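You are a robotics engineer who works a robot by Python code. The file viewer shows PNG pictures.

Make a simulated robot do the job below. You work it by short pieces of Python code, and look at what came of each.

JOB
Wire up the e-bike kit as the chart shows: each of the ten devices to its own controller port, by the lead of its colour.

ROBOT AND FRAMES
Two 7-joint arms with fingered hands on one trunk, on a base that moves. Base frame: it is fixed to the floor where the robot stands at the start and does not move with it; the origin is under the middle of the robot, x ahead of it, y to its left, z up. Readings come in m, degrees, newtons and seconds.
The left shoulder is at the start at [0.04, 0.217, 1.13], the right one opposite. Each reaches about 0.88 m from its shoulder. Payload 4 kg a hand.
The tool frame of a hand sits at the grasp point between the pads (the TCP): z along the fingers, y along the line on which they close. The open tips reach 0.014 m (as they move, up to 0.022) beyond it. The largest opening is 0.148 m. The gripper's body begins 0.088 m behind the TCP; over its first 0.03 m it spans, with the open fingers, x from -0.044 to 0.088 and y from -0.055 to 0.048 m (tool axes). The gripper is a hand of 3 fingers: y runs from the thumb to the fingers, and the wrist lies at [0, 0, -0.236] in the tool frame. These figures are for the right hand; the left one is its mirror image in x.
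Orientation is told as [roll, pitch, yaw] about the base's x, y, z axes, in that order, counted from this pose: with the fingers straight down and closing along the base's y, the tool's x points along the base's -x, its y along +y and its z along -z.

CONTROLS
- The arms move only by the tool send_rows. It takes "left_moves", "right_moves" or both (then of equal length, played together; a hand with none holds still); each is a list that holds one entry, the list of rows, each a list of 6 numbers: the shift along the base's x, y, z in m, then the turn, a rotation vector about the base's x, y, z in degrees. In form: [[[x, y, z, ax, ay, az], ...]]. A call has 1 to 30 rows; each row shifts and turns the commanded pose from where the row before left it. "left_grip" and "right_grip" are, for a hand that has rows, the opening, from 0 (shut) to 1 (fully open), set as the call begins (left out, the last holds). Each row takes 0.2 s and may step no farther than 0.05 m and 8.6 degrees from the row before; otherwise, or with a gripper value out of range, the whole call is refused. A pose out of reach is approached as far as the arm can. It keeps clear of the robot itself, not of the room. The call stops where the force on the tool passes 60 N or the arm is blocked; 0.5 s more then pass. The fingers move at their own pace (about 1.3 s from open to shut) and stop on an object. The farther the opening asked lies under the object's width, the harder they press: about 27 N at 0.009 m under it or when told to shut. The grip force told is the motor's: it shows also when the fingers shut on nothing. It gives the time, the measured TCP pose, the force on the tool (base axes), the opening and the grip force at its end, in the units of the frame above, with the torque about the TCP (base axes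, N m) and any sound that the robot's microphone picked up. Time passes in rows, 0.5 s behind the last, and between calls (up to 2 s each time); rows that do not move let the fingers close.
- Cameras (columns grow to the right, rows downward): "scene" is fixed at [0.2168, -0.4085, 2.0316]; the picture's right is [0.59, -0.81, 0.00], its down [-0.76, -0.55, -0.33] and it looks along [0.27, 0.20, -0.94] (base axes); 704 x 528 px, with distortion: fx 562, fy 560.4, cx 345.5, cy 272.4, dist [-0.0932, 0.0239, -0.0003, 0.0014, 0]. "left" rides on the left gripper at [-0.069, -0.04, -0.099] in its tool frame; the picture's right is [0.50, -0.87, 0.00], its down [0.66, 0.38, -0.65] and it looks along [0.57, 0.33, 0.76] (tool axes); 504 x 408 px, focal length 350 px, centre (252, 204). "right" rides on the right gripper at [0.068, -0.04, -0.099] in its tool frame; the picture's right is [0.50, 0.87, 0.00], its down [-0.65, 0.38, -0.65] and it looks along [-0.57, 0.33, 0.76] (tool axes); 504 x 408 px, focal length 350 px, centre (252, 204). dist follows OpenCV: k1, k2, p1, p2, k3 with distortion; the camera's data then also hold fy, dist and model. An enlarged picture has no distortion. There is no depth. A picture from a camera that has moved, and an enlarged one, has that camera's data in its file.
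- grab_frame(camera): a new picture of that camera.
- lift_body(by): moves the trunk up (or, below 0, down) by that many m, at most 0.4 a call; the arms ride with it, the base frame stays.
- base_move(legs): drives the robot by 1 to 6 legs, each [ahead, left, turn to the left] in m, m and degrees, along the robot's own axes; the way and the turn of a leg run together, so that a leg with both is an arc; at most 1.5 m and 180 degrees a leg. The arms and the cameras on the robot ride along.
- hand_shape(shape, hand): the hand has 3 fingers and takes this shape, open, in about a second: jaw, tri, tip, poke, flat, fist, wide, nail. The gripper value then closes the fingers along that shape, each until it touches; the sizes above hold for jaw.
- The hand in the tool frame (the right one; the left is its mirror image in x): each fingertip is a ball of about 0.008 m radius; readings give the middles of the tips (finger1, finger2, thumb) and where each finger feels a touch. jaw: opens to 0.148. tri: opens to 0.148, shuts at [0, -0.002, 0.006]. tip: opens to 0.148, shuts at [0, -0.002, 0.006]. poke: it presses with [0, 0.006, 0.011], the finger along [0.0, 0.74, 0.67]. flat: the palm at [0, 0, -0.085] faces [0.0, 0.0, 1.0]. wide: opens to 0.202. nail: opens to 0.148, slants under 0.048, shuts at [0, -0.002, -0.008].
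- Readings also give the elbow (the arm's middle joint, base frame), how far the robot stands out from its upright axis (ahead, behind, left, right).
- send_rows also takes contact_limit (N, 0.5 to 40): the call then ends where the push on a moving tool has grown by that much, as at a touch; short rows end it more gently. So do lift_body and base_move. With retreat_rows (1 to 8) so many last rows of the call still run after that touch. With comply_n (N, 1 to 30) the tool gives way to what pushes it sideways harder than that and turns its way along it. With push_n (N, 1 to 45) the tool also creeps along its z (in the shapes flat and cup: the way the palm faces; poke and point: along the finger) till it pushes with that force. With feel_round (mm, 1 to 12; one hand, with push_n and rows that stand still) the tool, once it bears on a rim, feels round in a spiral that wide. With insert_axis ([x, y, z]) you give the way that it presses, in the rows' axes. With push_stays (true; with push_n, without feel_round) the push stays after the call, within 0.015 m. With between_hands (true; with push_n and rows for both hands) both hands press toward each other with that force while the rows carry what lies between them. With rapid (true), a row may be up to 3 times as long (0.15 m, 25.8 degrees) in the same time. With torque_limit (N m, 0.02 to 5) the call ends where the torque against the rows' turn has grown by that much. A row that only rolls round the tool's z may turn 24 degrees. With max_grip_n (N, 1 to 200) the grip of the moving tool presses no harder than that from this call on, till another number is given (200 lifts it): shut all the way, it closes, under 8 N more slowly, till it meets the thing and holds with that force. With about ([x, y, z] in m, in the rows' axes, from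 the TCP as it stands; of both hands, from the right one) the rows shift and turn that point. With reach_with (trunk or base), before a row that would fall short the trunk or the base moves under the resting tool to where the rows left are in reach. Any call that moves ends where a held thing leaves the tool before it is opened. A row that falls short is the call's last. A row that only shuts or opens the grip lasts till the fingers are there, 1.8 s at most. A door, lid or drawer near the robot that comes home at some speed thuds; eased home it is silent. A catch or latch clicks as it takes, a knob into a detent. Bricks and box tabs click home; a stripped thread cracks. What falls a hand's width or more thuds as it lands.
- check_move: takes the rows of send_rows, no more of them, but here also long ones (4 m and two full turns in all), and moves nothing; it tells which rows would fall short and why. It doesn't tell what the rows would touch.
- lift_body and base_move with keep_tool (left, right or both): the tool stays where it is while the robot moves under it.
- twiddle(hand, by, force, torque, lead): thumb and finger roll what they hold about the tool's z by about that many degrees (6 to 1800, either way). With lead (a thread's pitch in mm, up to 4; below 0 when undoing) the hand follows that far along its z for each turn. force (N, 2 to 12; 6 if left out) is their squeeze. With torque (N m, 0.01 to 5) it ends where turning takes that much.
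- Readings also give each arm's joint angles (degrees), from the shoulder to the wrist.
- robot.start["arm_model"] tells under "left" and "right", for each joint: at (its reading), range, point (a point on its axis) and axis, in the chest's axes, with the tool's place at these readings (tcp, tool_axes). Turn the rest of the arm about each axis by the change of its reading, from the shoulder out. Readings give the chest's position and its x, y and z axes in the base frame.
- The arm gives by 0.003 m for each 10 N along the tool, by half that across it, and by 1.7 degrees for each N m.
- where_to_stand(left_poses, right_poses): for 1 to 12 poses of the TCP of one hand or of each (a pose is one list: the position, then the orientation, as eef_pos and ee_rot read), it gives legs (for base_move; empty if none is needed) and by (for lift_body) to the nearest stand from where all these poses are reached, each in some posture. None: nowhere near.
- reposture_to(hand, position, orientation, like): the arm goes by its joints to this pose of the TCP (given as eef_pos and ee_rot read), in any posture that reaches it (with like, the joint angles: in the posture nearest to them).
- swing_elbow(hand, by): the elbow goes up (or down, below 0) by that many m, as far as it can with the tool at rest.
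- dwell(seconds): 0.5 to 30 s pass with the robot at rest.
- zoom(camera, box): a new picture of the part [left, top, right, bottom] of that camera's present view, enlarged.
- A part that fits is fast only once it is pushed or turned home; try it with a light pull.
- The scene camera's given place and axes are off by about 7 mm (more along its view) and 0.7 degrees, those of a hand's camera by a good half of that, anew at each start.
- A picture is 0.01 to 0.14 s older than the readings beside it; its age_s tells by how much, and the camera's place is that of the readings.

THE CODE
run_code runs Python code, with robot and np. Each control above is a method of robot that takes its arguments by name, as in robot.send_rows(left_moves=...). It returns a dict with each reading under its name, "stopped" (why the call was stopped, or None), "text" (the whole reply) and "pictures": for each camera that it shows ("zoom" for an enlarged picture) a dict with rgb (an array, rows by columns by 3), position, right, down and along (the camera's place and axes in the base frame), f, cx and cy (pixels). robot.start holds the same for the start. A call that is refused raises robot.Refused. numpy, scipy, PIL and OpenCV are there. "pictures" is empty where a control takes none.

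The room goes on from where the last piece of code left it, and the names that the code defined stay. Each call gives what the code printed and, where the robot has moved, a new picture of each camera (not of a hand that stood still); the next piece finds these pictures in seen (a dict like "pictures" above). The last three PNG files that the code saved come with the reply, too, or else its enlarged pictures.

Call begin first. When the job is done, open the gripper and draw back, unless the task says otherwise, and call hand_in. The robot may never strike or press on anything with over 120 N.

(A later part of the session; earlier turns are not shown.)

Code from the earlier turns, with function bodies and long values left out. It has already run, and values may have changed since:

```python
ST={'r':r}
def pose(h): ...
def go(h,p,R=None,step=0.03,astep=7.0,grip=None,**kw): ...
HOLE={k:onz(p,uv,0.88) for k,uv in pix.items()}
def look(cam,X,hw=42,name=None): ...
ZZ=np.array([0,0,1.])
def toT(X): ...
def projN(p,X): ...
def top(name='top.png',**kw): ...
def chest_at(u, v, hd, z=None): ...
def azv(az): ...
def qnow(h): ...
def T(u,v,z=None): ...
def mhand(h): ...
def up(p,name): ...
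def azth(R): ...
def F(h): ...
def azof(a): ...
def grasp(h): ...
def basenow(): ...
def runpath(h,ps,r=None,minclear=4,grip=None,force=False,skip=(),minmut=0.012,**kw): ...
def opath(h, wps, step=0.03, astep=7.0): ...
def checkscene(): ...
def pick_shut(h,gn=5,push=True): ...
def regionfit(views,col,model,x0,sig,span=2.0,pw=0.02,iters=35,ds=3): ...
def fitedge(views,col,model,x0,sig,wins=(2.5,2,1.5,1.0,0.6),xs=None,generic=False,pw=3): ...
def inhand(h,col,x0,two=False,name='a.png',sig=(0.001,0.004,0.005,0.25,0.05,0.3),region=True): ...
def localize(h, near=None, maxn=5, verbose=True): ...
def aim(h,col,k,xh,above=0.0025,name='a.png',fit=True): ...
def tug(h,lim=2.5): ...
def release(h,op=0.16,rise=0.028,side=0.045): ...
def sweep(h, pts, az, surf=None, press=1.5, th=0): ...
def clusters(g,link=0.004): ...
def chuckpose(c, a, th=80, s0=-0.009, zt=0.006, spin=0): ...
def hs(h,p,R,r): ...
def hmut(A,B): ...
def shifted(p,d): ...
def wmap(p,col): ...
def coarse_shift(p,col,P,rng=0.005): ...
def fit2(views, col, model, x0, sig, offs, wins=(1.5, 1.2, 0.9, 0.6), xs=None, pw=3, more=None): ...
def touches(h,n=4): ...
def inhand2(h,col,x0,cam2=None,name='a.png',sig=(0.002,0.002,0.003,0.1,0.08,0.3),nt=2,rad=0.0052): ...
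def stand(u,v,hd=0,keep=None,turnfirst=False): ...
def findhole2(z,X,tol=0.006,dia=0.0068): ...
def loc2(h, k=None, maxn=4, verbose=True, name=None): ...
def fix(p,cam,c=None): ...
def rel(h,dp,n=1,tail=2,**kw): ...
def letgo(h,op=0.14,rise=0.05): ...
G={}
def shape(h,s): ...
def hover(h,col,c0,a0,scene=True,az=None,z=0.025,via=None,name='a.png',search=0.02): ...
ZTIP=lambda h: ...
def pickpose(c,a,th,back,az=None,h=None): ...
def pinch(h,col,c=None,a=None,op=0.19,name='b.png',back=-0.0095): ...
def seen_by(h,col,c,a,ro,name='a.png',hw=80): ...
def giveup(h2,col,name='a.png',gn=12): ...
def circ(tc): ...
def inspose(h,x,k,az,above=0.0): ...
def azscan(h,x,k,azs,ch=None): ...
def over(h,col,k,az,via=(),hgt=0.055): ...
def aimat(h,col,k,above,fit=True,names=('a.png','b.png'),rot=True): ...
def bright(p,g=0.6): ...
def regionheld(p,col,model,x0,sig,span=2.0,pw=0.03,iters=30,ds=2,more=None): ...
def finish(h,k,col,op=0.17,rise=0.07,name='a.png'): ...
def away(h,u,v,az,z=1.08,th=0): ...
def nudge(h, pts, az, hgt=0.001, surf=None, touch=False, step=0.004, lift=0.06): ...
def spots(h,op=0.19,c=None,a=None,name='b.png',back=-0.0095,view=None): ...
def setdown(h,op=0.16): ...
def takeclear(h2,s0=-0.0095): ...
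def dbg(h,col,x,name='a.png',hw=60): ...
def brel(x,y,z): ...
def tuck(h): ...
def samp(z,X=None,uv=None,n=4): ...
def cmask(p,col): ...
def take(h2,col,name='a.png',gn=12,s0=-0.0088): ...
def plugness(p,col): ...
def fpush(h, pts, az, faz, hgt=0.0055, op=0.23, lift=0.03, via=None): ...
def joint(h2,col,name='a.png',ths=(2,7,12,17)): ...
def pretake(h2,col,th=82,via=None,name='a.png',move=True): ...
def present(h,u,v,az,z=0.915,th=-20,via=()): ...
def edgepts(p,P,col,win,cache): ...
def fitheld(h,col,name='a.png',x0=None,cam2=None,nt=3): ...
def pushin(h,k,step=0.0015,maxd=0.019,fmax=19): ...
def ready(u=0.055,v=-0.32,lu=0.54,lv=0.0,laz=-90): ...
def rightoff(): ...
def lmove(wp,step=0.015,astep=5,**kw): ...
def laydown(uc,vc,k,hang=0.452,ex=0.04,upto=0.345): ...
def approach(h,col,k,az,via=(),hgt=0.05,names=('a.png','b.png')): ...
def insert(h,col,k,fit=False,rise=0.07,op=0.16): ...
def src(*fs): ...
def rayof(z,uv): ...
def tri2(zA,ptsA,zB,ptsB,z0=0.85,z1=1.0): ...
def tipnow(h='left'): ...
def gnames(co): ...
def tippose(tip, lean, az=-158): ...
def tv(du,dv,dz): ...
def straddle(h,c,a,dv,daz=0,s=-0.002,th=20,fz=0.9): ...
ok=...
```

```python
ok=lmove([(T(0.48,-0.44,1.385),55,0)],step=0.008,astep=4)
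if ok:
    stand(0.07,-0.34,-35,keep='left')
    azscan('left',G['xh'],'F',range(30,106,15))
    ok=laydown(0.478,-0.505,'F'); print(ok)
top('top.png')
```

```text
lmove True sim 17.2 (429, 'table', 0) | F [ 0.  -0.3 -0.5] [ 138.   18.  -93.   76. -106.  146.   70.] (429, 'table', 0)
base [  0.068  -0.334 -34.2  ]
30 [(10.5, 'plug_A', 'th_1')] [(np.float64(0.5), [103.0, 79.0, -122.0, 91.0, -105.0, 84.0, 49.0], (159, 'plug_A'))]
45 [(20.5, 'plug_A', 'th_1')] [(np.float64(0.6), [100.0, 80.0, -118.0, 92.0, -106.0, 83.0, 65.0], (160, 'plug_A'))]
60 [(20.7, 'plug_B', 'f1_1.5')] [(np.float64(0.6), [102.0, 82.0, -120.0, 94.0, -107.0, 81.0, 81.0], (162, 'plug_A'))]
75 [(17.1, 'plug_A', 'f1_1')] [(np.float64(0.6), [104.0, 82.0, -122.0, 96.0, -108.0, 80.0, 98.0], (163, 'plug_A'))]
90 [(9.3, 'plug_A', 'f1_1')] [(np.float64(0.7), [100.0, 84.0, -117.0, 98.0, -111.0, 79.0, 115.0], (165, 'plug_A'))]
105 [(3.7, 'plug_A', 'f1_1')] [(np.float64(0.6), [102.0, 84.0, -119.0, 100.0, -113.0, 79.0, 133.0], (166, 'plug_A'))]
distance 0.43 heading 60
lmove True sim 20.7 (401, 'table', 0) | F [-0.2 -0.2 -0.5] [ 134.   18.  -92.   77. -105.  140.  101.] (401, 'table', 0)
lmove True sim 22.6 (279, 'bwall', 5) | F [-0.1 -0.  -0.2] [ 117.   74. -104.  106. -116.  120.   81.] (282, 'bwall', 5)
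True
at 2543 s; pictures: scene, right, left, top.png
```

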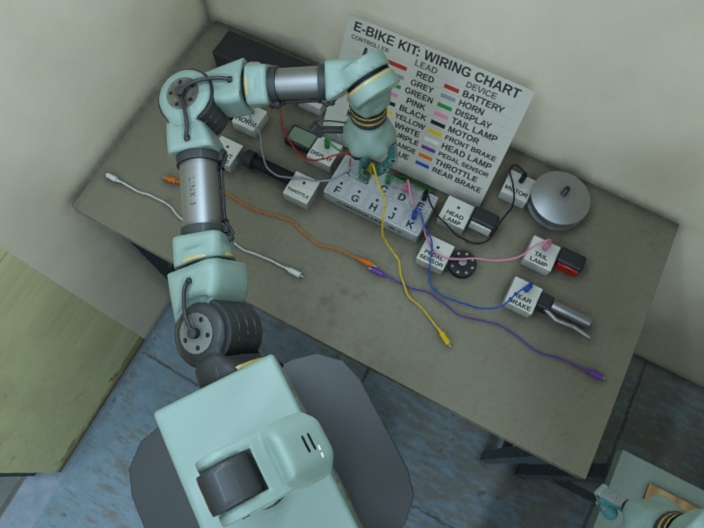

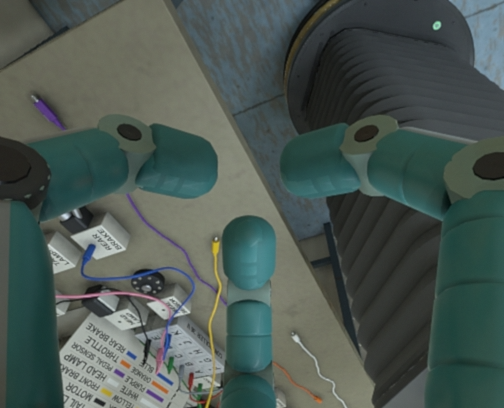

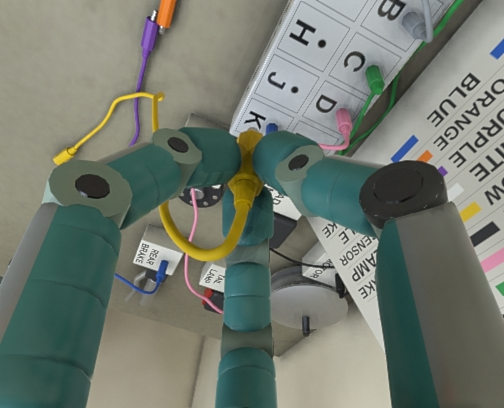

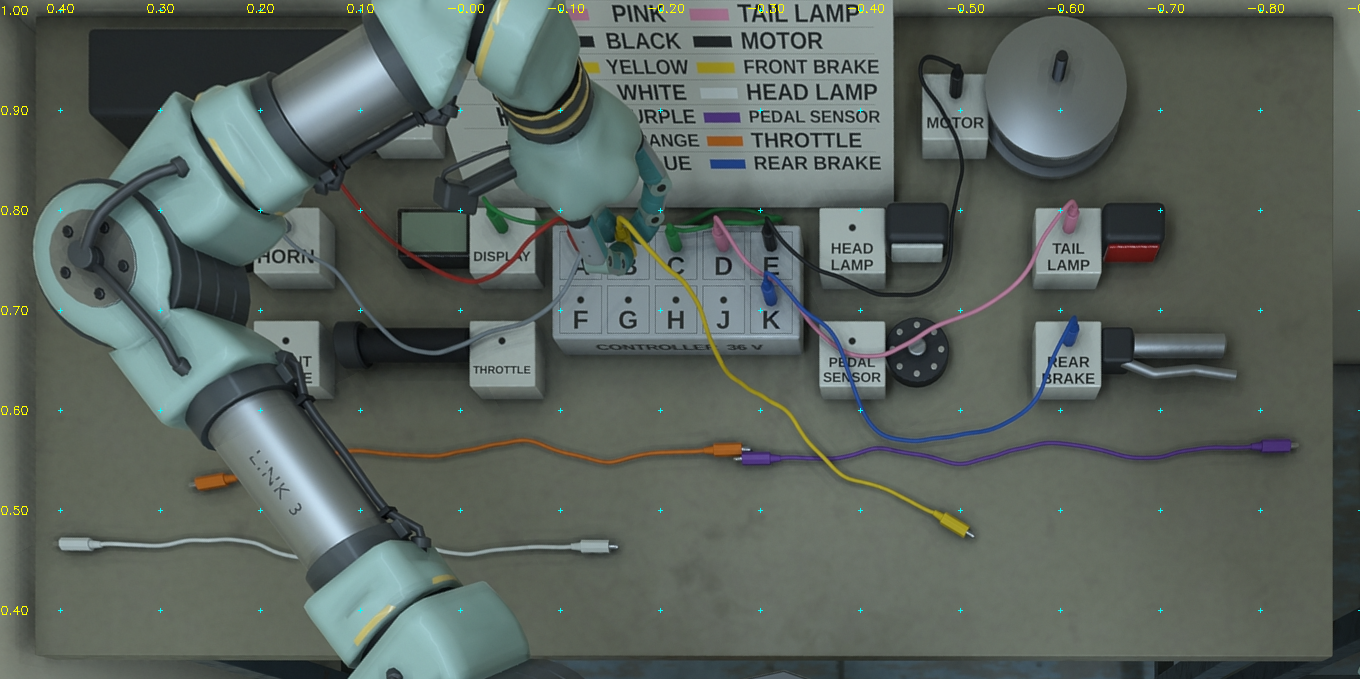

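```python
ok=approach('left','yellow','F',55); print(ok,ST['good'])
up(look('left',HOLE['F'],130),'c.png')
```

```text
(np.float64(25.1), array([ 113.8537,   82.4865, -121.9054,   95.6879, -110.2177,   94.1792,   72.2562]), (204, 'chart', 5))
arm (206, 'chart', 5) [ 102.   84. -108.   96. -113.   97.   71.]
loc [ 0.1 -0.2  0.6] [('F', [0.2, -0.5], 6.6, 60), ('J', [-0.4, -1.9], 6.5, 60)]
tip-hole [ 2.2 -0.2 49.9] lean [-0.   0.1]
c(mm) [-0.1  0.7 16.2] th 85.7 side -1.0 roll 8 tip [-0.5 -1.1 39.6] err 0.05 [67] good 66 grip at -10.7
True 66
at 2551 s; pictures: scene, left, b.png, a.png, c.png
```

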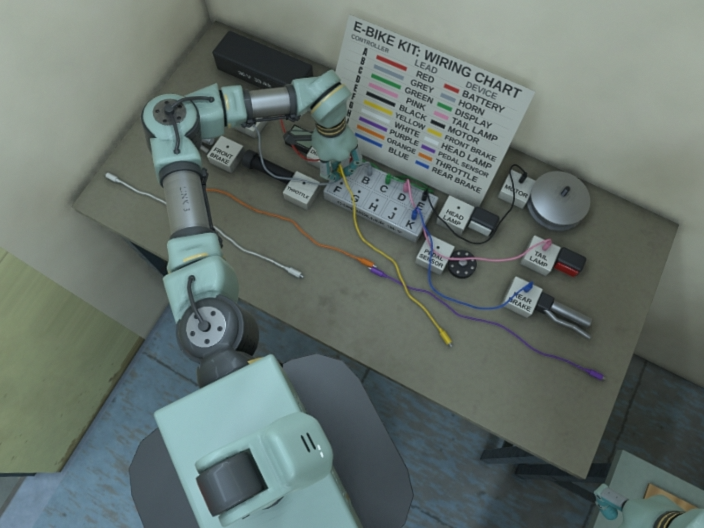

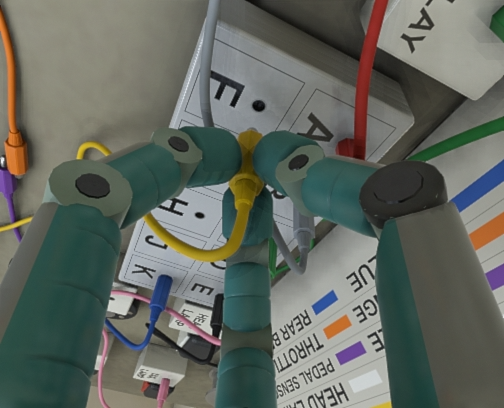

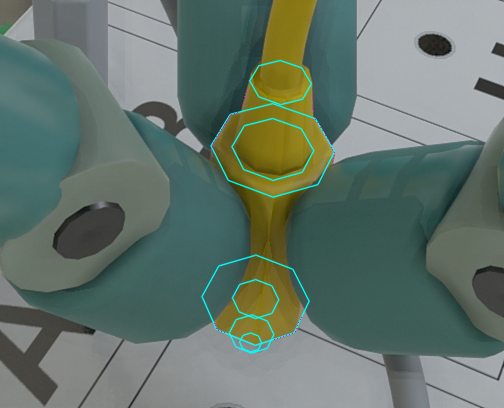

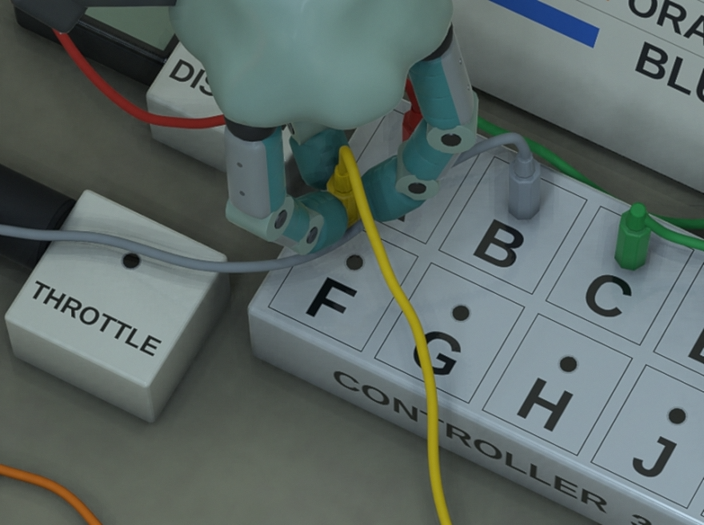

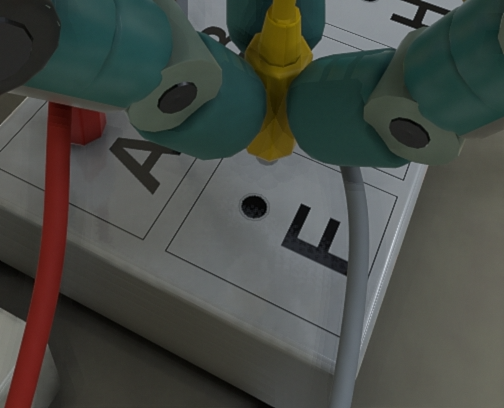

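```python
zl=look('left',HOLE['F'],130); zs=look('scene',HOLE['F'],58); H_,W_=zl['rgb'].shape[:2]
pl=[(W_-x,H_-y) for x,y in [(350,168),(356,210),(358,260),(352,320),(345,380),(343,405)]]
for X,e in tri2(zl,pl,zs,[(360,230),(330,248),(290,262),(240,267),(190,262),(150,250),(100,239),(50,234)]): print((toT(X-HOLE['F'])*1000).round(1),round(e,1))
for dz in (0,0.01,0.02,0.03,0.04): print(dz,projN(zs,(HOLE['F']+ZZ*dz)[None])[0], [W_,H_]-projN(zl,(HOLE['F']+ZZ*dz)[None])[0])
look('scene',HOLE['F']+ZZ*0.02,25,'a.png'); up(look('left',HOLE['F']+ZZ*0.04,100),'b.png')
```

```text
[-21.4   4.9  37.5] 0.5
[-25.5  10.9  33.8] 0.3
[-29.2  18.8  30.5] 0.1
[-32.1  27.7  25.5] 0.2
[-34.6  37.   22.5] 0.3
[-35.7  40.7  21.7] 0.4
0 [[354.8115 262.3433]] [[251.4752 203.5778]]
0.01 [[354.4167 249.7501]] [[254.4749 181.6255]]
0.02 [[354.016  236.9687]] [[257.7381 157.7441]]
0.03 [[353.6093 223.9947]] [[261.3013 131.6676]]
0.04 [[353.1964 210.8239]] [[265.2078 103.0788]]
at 2551 s; pictures: a.png, b.png
```

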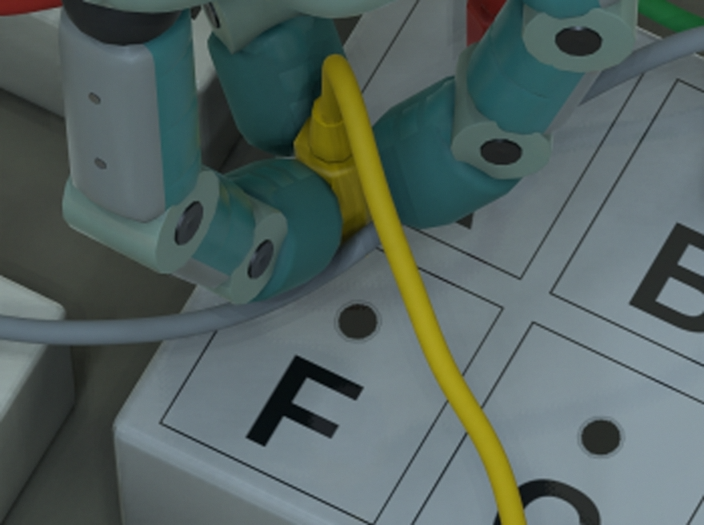

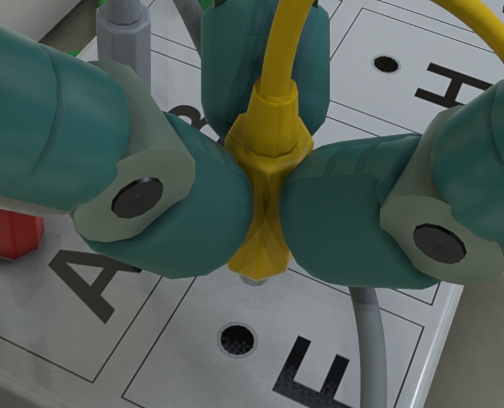

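```python
ok=insert('left','yellow','F',op=0.15); print(ok)
```

```text
loc [ 1.  -0.4  0.3] [('F', [1.0, -0.5], 6.5, 60), ('H', [0.8, -1.0], 6.6, 60)]
tip-hole [-1.3 -0.1 21.4] lean [-0.4 -2.5]
1.6:0.3(0.1,-0.0) 0.0:-0.2(0.2,0.1) -1.4:0.2(0.1,-0.2) -2.6:1.4(0.4,1.2) -3.8:2.4(0.4,1.4) -5.1:3.1(0.3,0.4) -6.2:4.5(0.2,0.2) -7.1:6.2(0.9,0.4) -8.2:7.6(0.3,1.0) -9.3:9.1(0.5,0.8) -10.3:10.6(0.5,1.0) -11.2:12.8(0.3,1.3) -13.6:9.5(0.0,0.2) SNAP
pull -2.8 N after 5 mm []
let go None [] [0.2 0.5 0.1]
True
at 2573 s; pictures: scene, left, a.png
```

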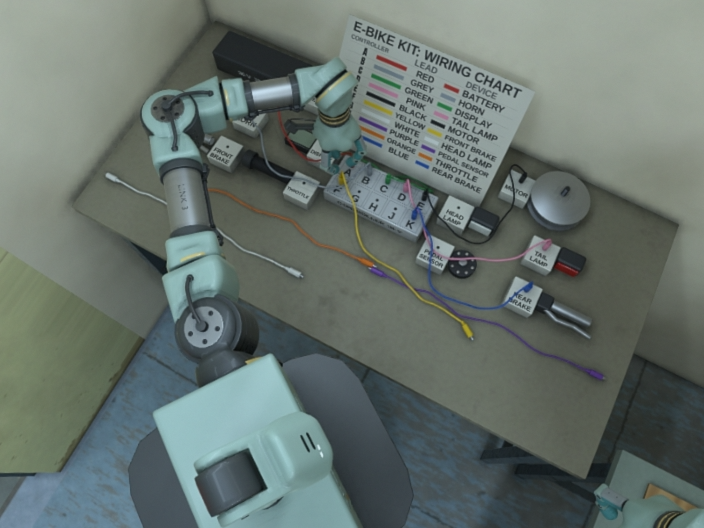

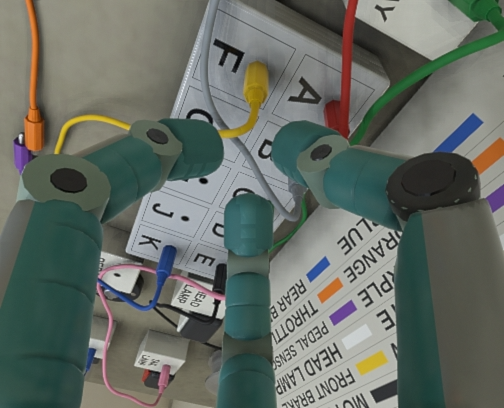

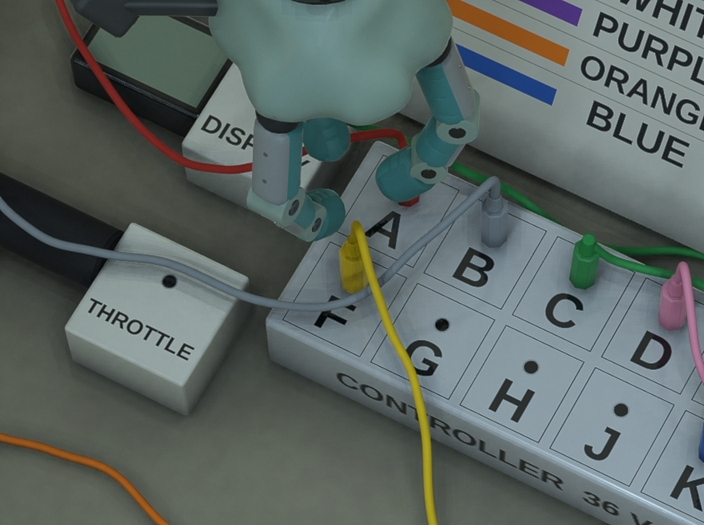

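```python
ok=away('left',0.56,-0.10,-20,z=1.10); print(ok)
if ok:
    ok=away('left',0.54,-0.05,-90,z=1.10); stand(0.055,-0.36,-3,keep='left')
top('top.png')
```

```text
True
base [ 0.057 -0.366 -3.1  ]
at 2586 s; pictures: scene, right, left, top.png
```

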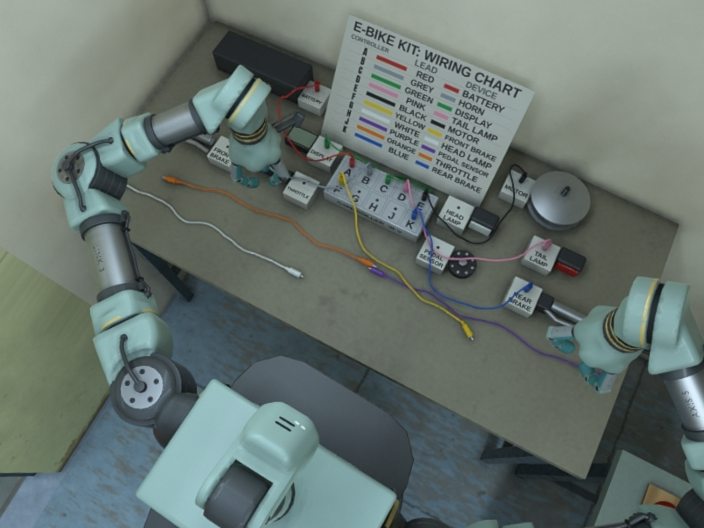

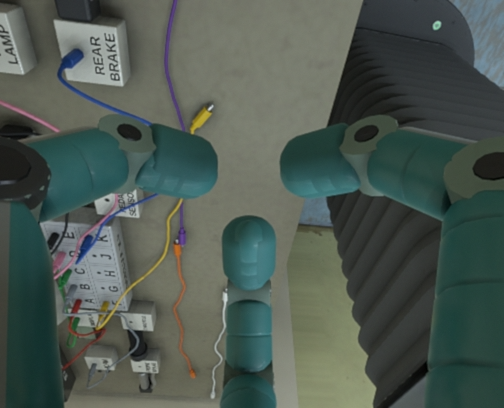

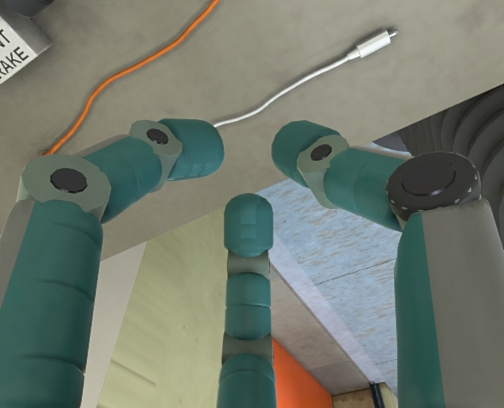

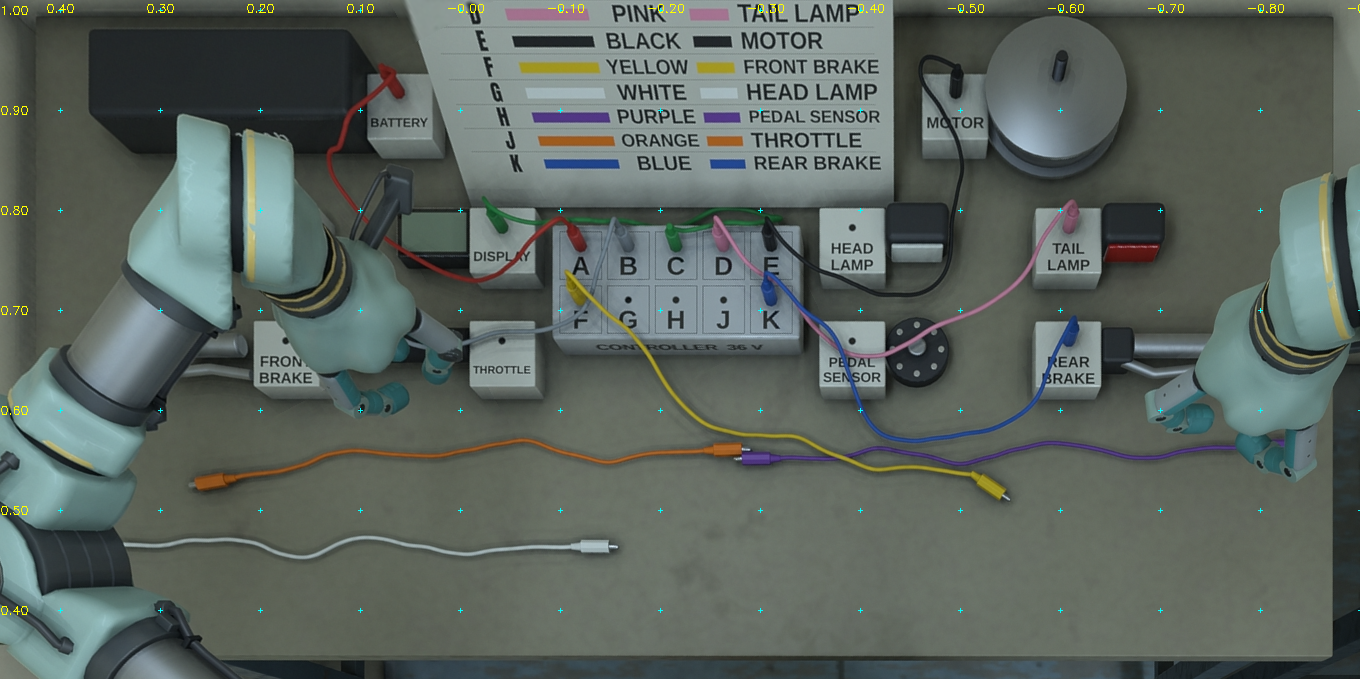

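```python
ok=hover('right','yellow',T(0.524,-0.532),azv(-128),az=-125,via=[(T(0.50,-0.60,1.05),-70,0)],name='a.png'); print(toT(G['c']),azof(G['a']))
spots('right',0.165,back=-0.0095)
```

```text
yellow score 30/30 T [ 0.5208 -0.5308] ang -124.4 pitch -0.0 roll -5 err 0.07 [66] moved [-3.4  0.8]
yellow score 29/30 T [ 0.521  -0.5312] ang -124.7 pitch -0.0 roll 3 err 0.03 [127] moved [ 0.3 -0.3]
q [  61.   34.  -72.  106. -153.  119.  148.]
[ 0.521  -0.5312  0.8571] -124.73941237404269
at 2593 s; pictures: scene, right, a.png, b.png
```

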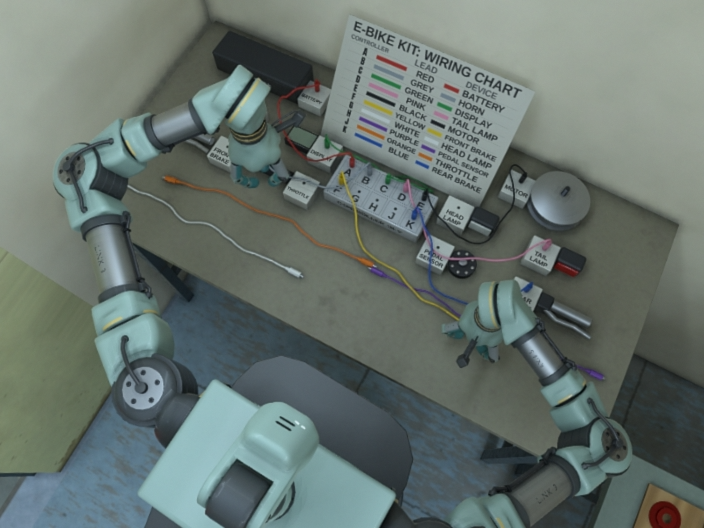

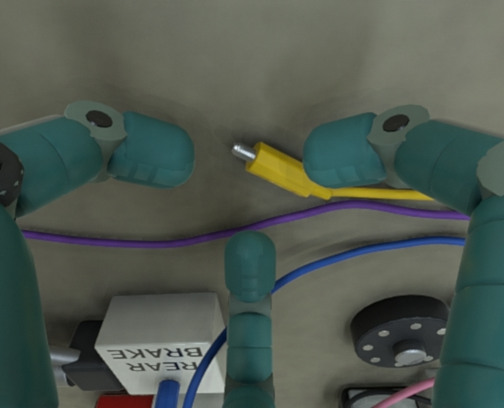

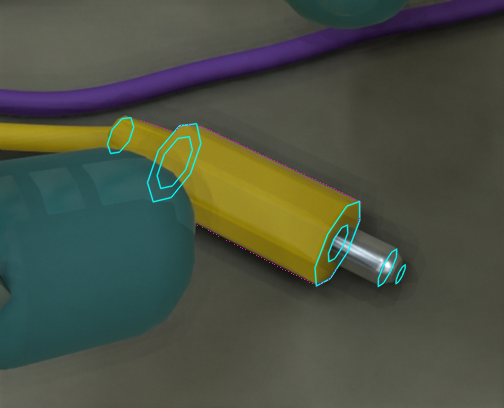

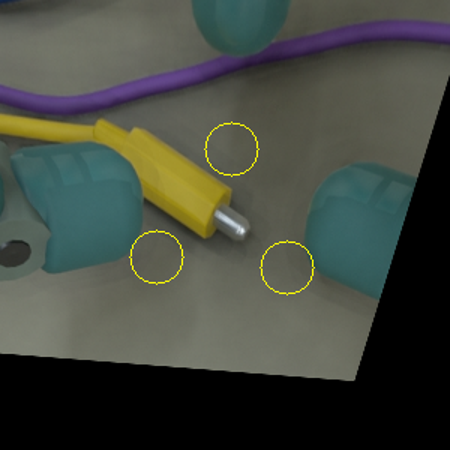

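```python
def goodpinch():
    x=G['x1']; return 0.0135<x[1]<0.019 and abs(x[0])<0.003 and -0.0095<x[2]<-0.0045 and abs(x[3])<0.2 and abs(x[4])<0.15
ok=pinch('right','yellow',op=0.165,back=-0.0095); print(ok,G['x1'])
if ok and goodpinch():
    ok=present('right',0.485,-0.495,-105)
    if ok: ok=pretake('left','yellow',via=[(T(0.54,-0.24,1.08),-100,35)])
    print(ok)
```

```text
down True tips z [6.9 6.9 7.4] [[0.0161, 0.0103, -0.0003], None, None]
shut [] tips z [6.3 6.5 7.8]
gap 0.0108 gf 5.4 tips [[11.8, 6.6, -7.9], [-12.5, 6.1, -8.1], [0.1, -12.2, -9.4]] touch [[8.0, 5.4, -6.0], [-7.8, 6.5, -7.4], [1.0, -6.2, -6.8]]
[]
c(mm) [-0.2 16.2 -6.9] th 0.3 side 0.1 roll 3 err 0.06 [73] good 97
gap 0.0101 gf 4.8 tips [[11.8, 6.6, -7.9], [-12.5, 6.1, -8.1], [0.1, -12.2, -9.4]] touch [[7.2, 5.6, -7.5], [-5.5, 7.0, -7.4], [0.0, -6.3, -7.7]]
True [-0.0002  0.0162 -0.0069  0.005   0.0014  0.0473]
(np.float64(15.1), array([  66.5371,   43.0938,  -78.9687,  117.8269, -130.8835,   86.9404,  148.9728]), (169, 'plug_rear', 5))
present True [ 0.2  0.1 -0. ] [  54.   39.  -60.  119. -143.  105.  139.] (148, 'table', 2)
gap 0.0101 gf 5.3 tips [[11.8, 6.6, -7.9], [-12.5, 6.1, -8.1], [0.1, -12.2, -9.4]] touch [[7.4, 5.2, -6.0], [-5.8, 7.3, -7.6], [0.1, -6.1, -6.9]]
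(np.float64(25.8), array([  88.969 ,   26.2429, -121.1764,   95.4492,  -14.1977,   31.7251, -112.328 ]), (138, 'plug_K', 5))
joint c(mm) [-0.  16.3 -7. ] th 1.3 side -0.3 roll 2 err 0.11 [58, 51] good 165 off [-0.2 -1.   0.5]
clearances [8.9, 4.6, 4.3, 4.1] (np.float64(2.7), 'f1_0.5', 'f1_0') (np.float64(1.7), 'f1_0', 'f1_0')
arm (61, 'table', 2) [  41.   21.  -44.   97. -112.   87.  -78.]
True
at 2614 s; pictures: scene, right, left, b.png, a.png
```

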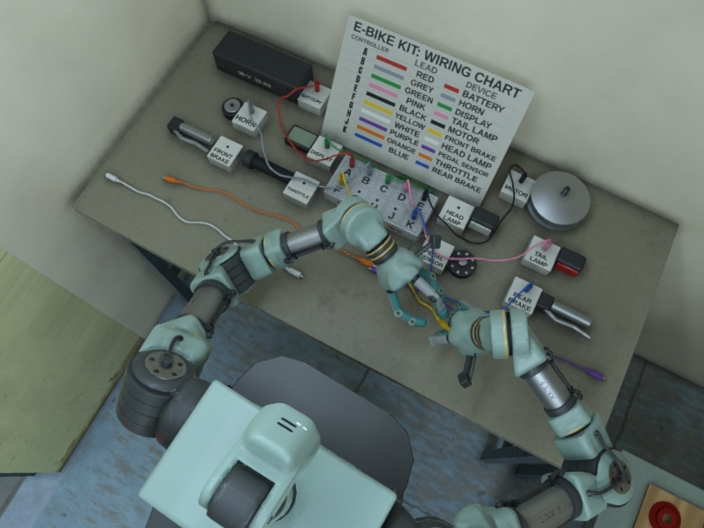

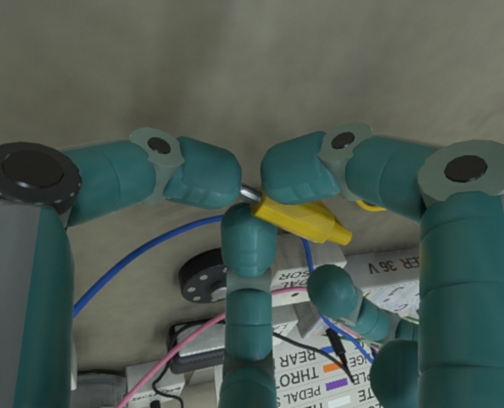

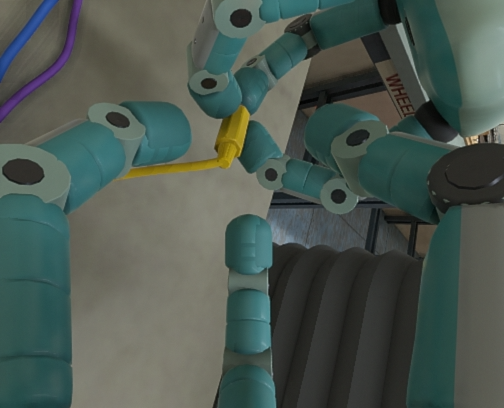

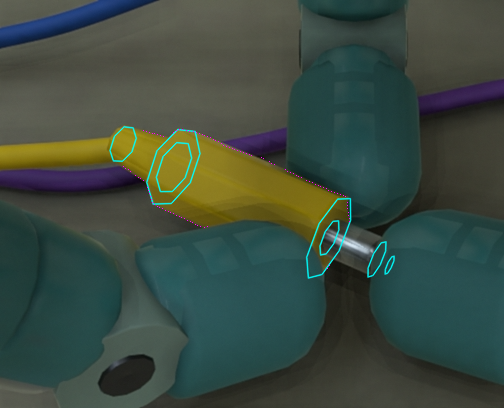

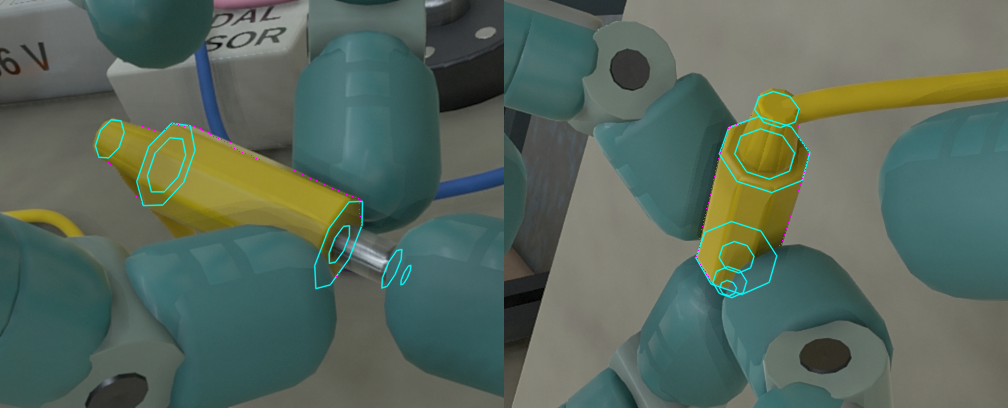

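```python
p,R=pose('left'); a2=G['a2']
r=go('left',p-a2*0.03+ZZ*0.03,R,step=0.01)
p,R=pose('right'); a_,t_=azth(R); a_=(a_+180)%360-180
ok=runpath('right',opath('right',[(T(0.46,-0.545,0.92),-113,-20)],step=0.006,astep=2),contact_limit=1.2); print(ok,F('right').round(1),qnow('right').round(0)); grasp('right')
if ok: ok=pretake('left','yellow')
```

```text
True [-0.5  0.1 -0.3] [  48.   48.  -56.  126. -143.  104.  144.]
gap 0.0101 gf 4.8 tips [[11.8, 6.6, -7.9], [-12.5, 6.1, -8.1], [0.1, -12.2, -9.4]] touch [[6.6, 5.6, -6.7], [-6.4, 6.9, -7.8], [-0.5, -4.8, -6.4]]
(np.float64(43.4), array([ 59.7691,  20.4427, -73.085 ,  89.8898, -86.4779,  64.7625, -77.5519]), (95, 'table', 2))
joint c(mm) [-0.3 16.4 -6.6] th 0.2 side -0.1 roll 2 err 0.05 [88, 58] good 214 off [-0.9  1.4 -0.6]
clearances [9.3, 5.0, 4.7, 4.5] (np.float64(2.9), 'f2_0.5', 'f2_0') (np.float64(1.9), 'f2_0', 'f2_0')
arm (70, 'table', 2) [  45.   14.  -49.   92. -113.   88.  -80.]
at 2622 s; pictures: scene, right, left, a.png
```

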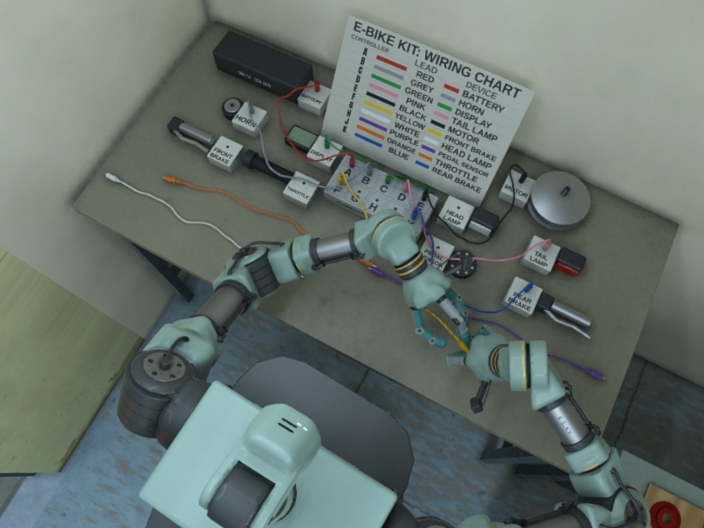

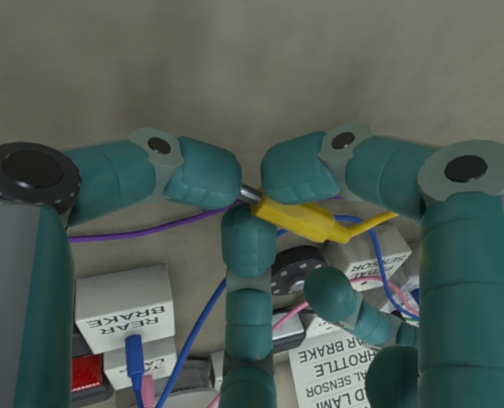

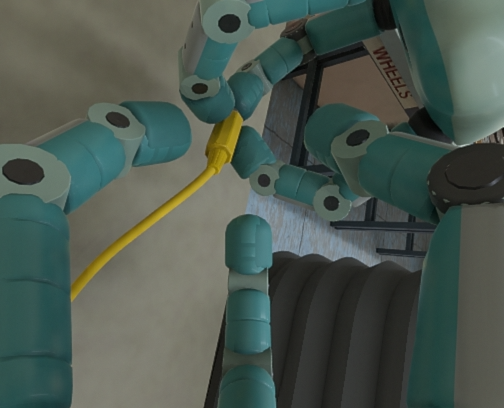

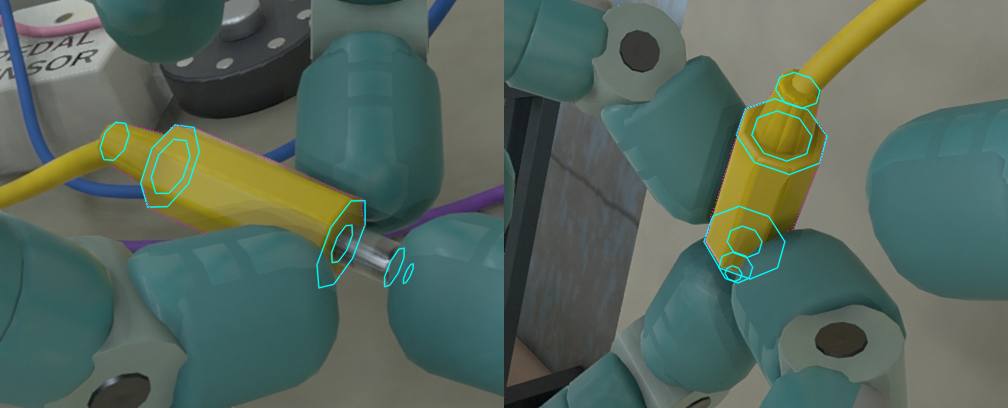

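```python
ok=take('left','yellow',s0=-0.009); print(ok)
if ok: ok=rightoff()
if ok:
    ok=lmove([(T(0.48,-0.48,1.01),-110,45),(T(0.49,-0.36,1.15),-80,5),(T(0.48,-0.14,1.26),-10,0)],contact_limit=2.0)
    grasp('left')
```

```text
gap 0.01 gf 3.4 tips [[-10.5, 5.6, 5.4], [11.0, 5.5, 6.2], [-0.5, -12.9, 5.3]] touch [[-5.8, 2.8, 5.3], [6.1, 2.8, 5.6], [0.2, -7.2, 5.5]]
[ 0.7 -0.4 -0.1] [-1.   0.3 -0.1]
gap 0.0102 gf 8.6 tips [[-11.1, 6.0, 6.0], [10.7, 5.7, 6.3], [0.0, -12.3, 4.8]] touch [[-5.5, 2.6, 5.1], [5.5, 3.5, 5.7], [-0.1, -6.4, 6.3]]
c(mm) [-0.6 -0.8 17. ] th 85.3 side 2.5 roll 3 tip [ 0.5 -2.8 40.4] err 0.07 [68] good 70 grip at -11.2
True
tuck True [ 0.2939 -0.8732  1.3234] (398, 'table', 1)
lmove True sim 23.6 (78, 'table', 2) | F [-0.2  0.2 -0.2] [ 121.   47.  -83.  104. -119.  146.   -1.] (270, 'lwall', 2)
gap 0.0097 gf 8.7 tips [[-11.1, 6.0, 6.0], [10.7, 5.7, 6.3], [0.0, -12.3, 4.8]] touch [[-5.7, 3.2, 5.5], [5.0, 4.6, 5.8], [-0.9, -7.5, 5.8]]
at 2665 s; pictures: scene, right, left, a.png
```

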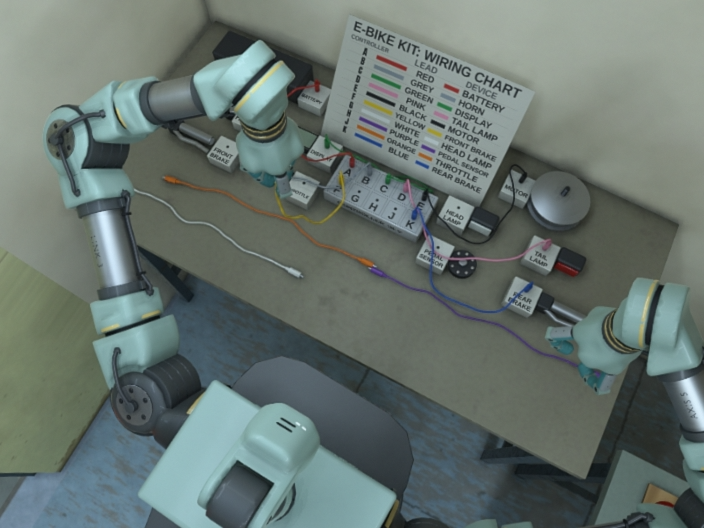

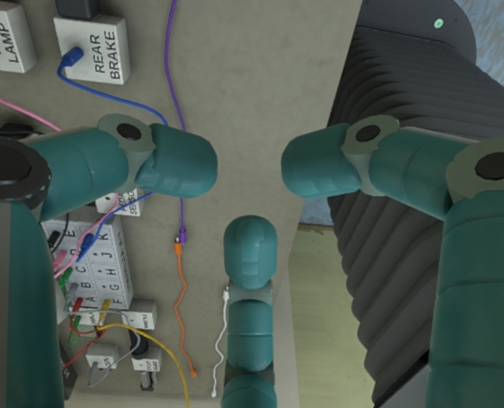

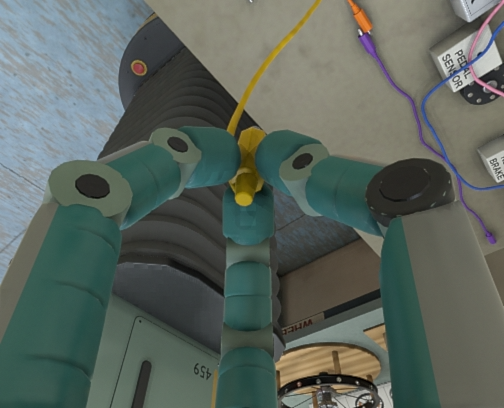

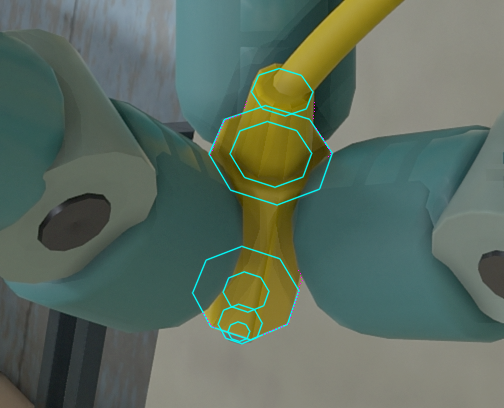

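```python
c,a=mhand('left')(G['xh'])[:2]
up(look('left',c,130),'b.png'); look('scene',c,40,'a.png')
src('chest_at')
```

```text
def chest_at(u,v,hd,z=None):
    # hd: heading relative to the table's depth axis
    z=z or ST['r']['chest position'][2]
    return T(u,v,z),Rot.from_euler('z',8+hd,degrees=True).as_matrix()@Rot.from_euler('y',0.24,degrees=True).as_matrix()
at 2665 s; pictures: b.png, a.png
```

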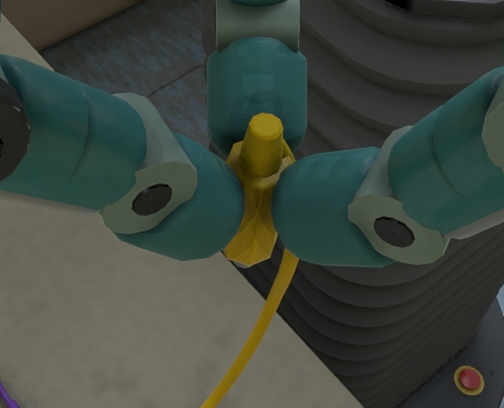

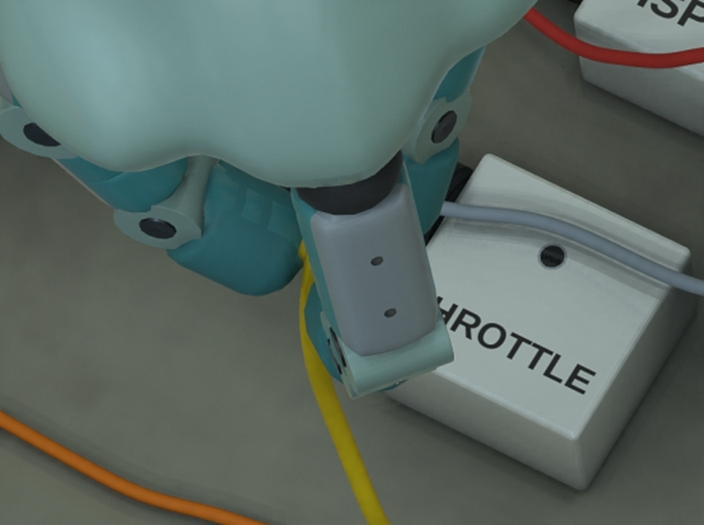

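```python
for st in [(0.06,-0.30,0),(0.06,-0.22,0),(0.07,-0.25,-15),(0.07,-0.18,-15),(0.08,-0.18,-30)]:
    print(st); azscan('left',G['xh'],'front',(45,75),ch=chest_at(*st))
```

```text
(0.06, -0.3, 0)
45 [(21.0, 'front_g', 'th_0')] [(np.float64(1.1), [88.0, 34.0, -119.0, 30.0, -92.0, 95.0, 9.0], (173, 'plug_horn'))]
75 [(17.9, 'front_g', 'th_0')] [(np.float64(1.0), [89.0, 36.0, -121.0, 32.0, -87.0, 92.0, 39.0], (175, 'plug_horn'))]
(0.06, -0.22, 0)
45 [(21.0, 'front_g', 'th_0')] [(np.float64(0.7), [93.0, 34.0, -121.0, 49.0, -91.0, 88.0, 29.0], (172, 'lwall'))]
75 [(17.9, 'front_g', 'th_0')] [(np.float64(0.6), [93.0, 36.0, -121.0, 51.0, -89.0, 86.0, 59.0], (163, 'lwall'))]
(0.07, -0.25, -15)
45 [(21.0, 'front_g', 'th_0')] [(np.float64(0.5), [97.0, 64.0, -120.0, 70.0, -100.0, 87.0, 36.0], (143, 'lwall'))]
75 [(17.9, 'front_g', 'th_0')] [(np.float64(0.6), [96.0, 66.0, -118.0, 70.0, -99.0, 86.0, 65.0], (135, 'lwall'))]
(0.07, -0.18, -15)
45 [(21.0, 'front_g', 'th_0')] [(np.float64(0.4), [99.0, 60.0, -122.0, 77.0, -100.0, 84.0, 48.0], (92, 'lwall'))]
75 [(17.9, 'front_g', 'th_0')] [(np.float64(0.5), [97.0, 62.0, -119.0, 78.0, -100.0, 83.0, 78.0], (83, 'lwall'))]
(0.08, -0.18, -30)
45 [(21.0, 'front_g', 'th_0')] [(np.float64(0.7), [104.0, 88.0, -122.0, 91.0, -112.0, 91.0, 51.0], (70, 'lwall'))]
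75 [(17.9, 'front_g', 'th_0')] [(np.float64(0.8), [104.0, 89.0, -120.0, 92.0, -111.0, 88.0, 80.0], (64, 'lwall'))]
at 2665 s; pictures: none, as the robot has not moved
```

```python
ok=lmove([(T(0.52,0.02,1.20),40,0)],contact_limit=2.0)
if ok:
    stand(0.07,-0.26,-10,keep='left')
    ok=lmove([(T(0.58,0.17,1.10),70,0),(T(0.63,0.19,1.03),70,0)],contact_limit=1.5)
if ok:
    ok=approach('left','yellow','front',70); print(ok,ST['good'])
    up(look('left',HOLE['front'],130),'c.png')
```

```text
lmove True sim 22.7 (203, 'lwall', 2) | F [-0.3 -0.1 -0.4] [ 120.   63.  -94.   95. -132.  144.   20.] (199, 'lwall', 2)
base [  0.07   -0.258 -10.2  ]
lmove True sim 22.0 (86, 'lwall', 2) | F [ 0.  -0.2 -0.3] [  91.   71.  -86.   80. -130.  117.   50.] (99, 'lwall', 2)
(np.float64(34.7), array([  99.2452,   61.0462, -112.3253,   68.3492, -105.7975,   97.7409,   55.1177]), (110, 'lwall', 2))
arm (130, 'lwall', 2) [  83.   63.  -84.   70. -124.  110.   51.]
loc [ 1.4 -1.3  0.1] [('front', [1.4, -1.3], 6.7, 60)]
tip-hole [ 1.8 -2.  47.5] lean [ 0.4 -0.1]
c(mm) [-0.3 -0.2 17.6] th 86.0 side 1.8 roll 2 tip [ 0.4 -1.9 41. ] err 0.06 [65] good 66 grip at -11.9
True 66
at 2696 s; pictures: scene, right, left, b.png, a.png, c.png
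```

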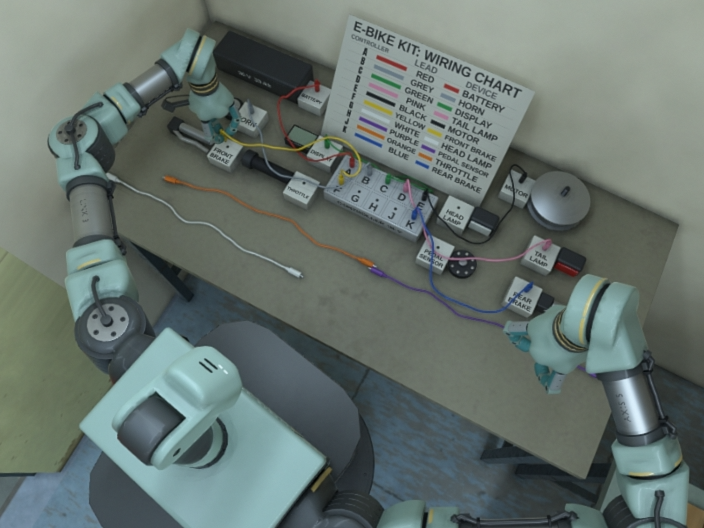

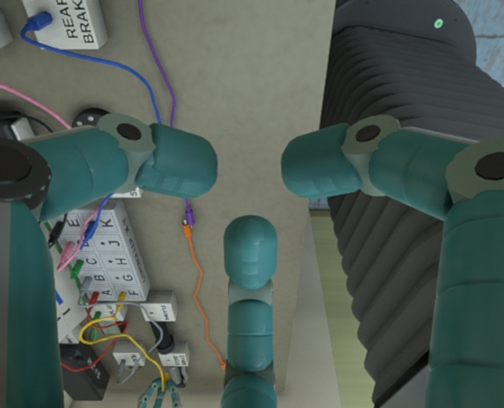

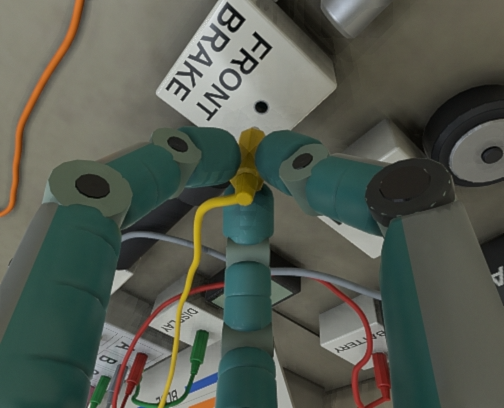

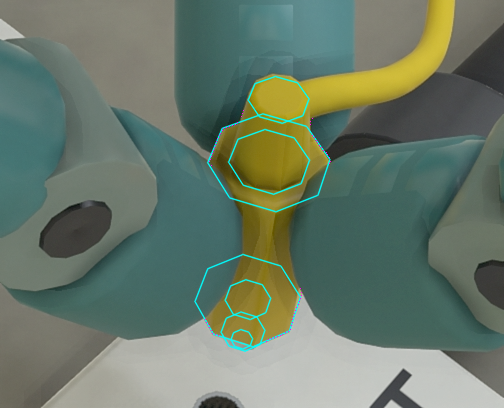

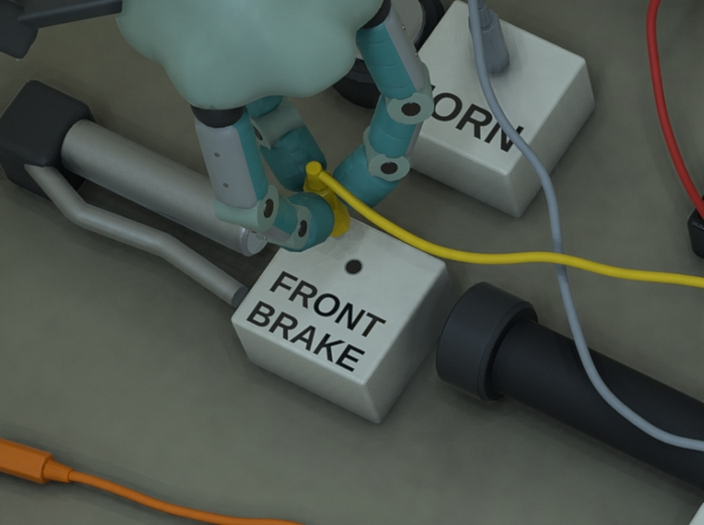

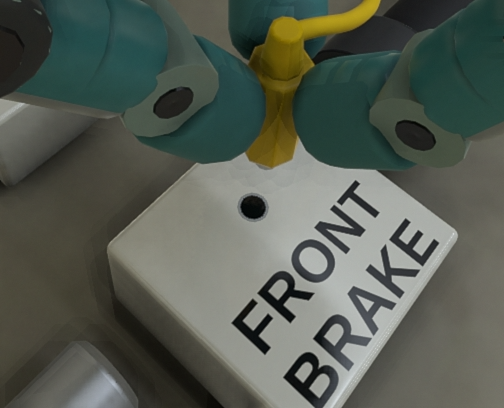

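```python
ok=insert('left','yellow','front',op=0.16); print(ok)
```

```text
loc [ 0.8 -0.6  0. ] [('front', [0.8, -0.6], 6.6, 60)]
tip-hole [-0.5 -1.2 20.8] lean [-0.9 -0.8]
1.5:-0.0(-0.1,-0.2) 0.1:0.2(0.2,0.1) -1.4:0.3(0.3,-0.2) -2.9:0.2(-0.2,0.3) -4.4:0.3(0.2,-0.3) -5.3:2.5(0.8,0.2) -6.3:3.9(0.3,-0.3) -7.4:5.3(0.3,-0.4) -8.5:6.6(0.4,-0.6) -9.5:8.2(0.5,-0.7) -10.5:10.1(0.2,-0.2) -11.5:11.6(0.5,0.1) -12.8:12.4(0.4,0.3) -15.2:9.4(1.0,-0.6) SNAP
pull -2.5 N after 6 mm []
let go None [] [0.6 0.  0.4]
True
at 2720 s; pictures: scene, left, a.png
```

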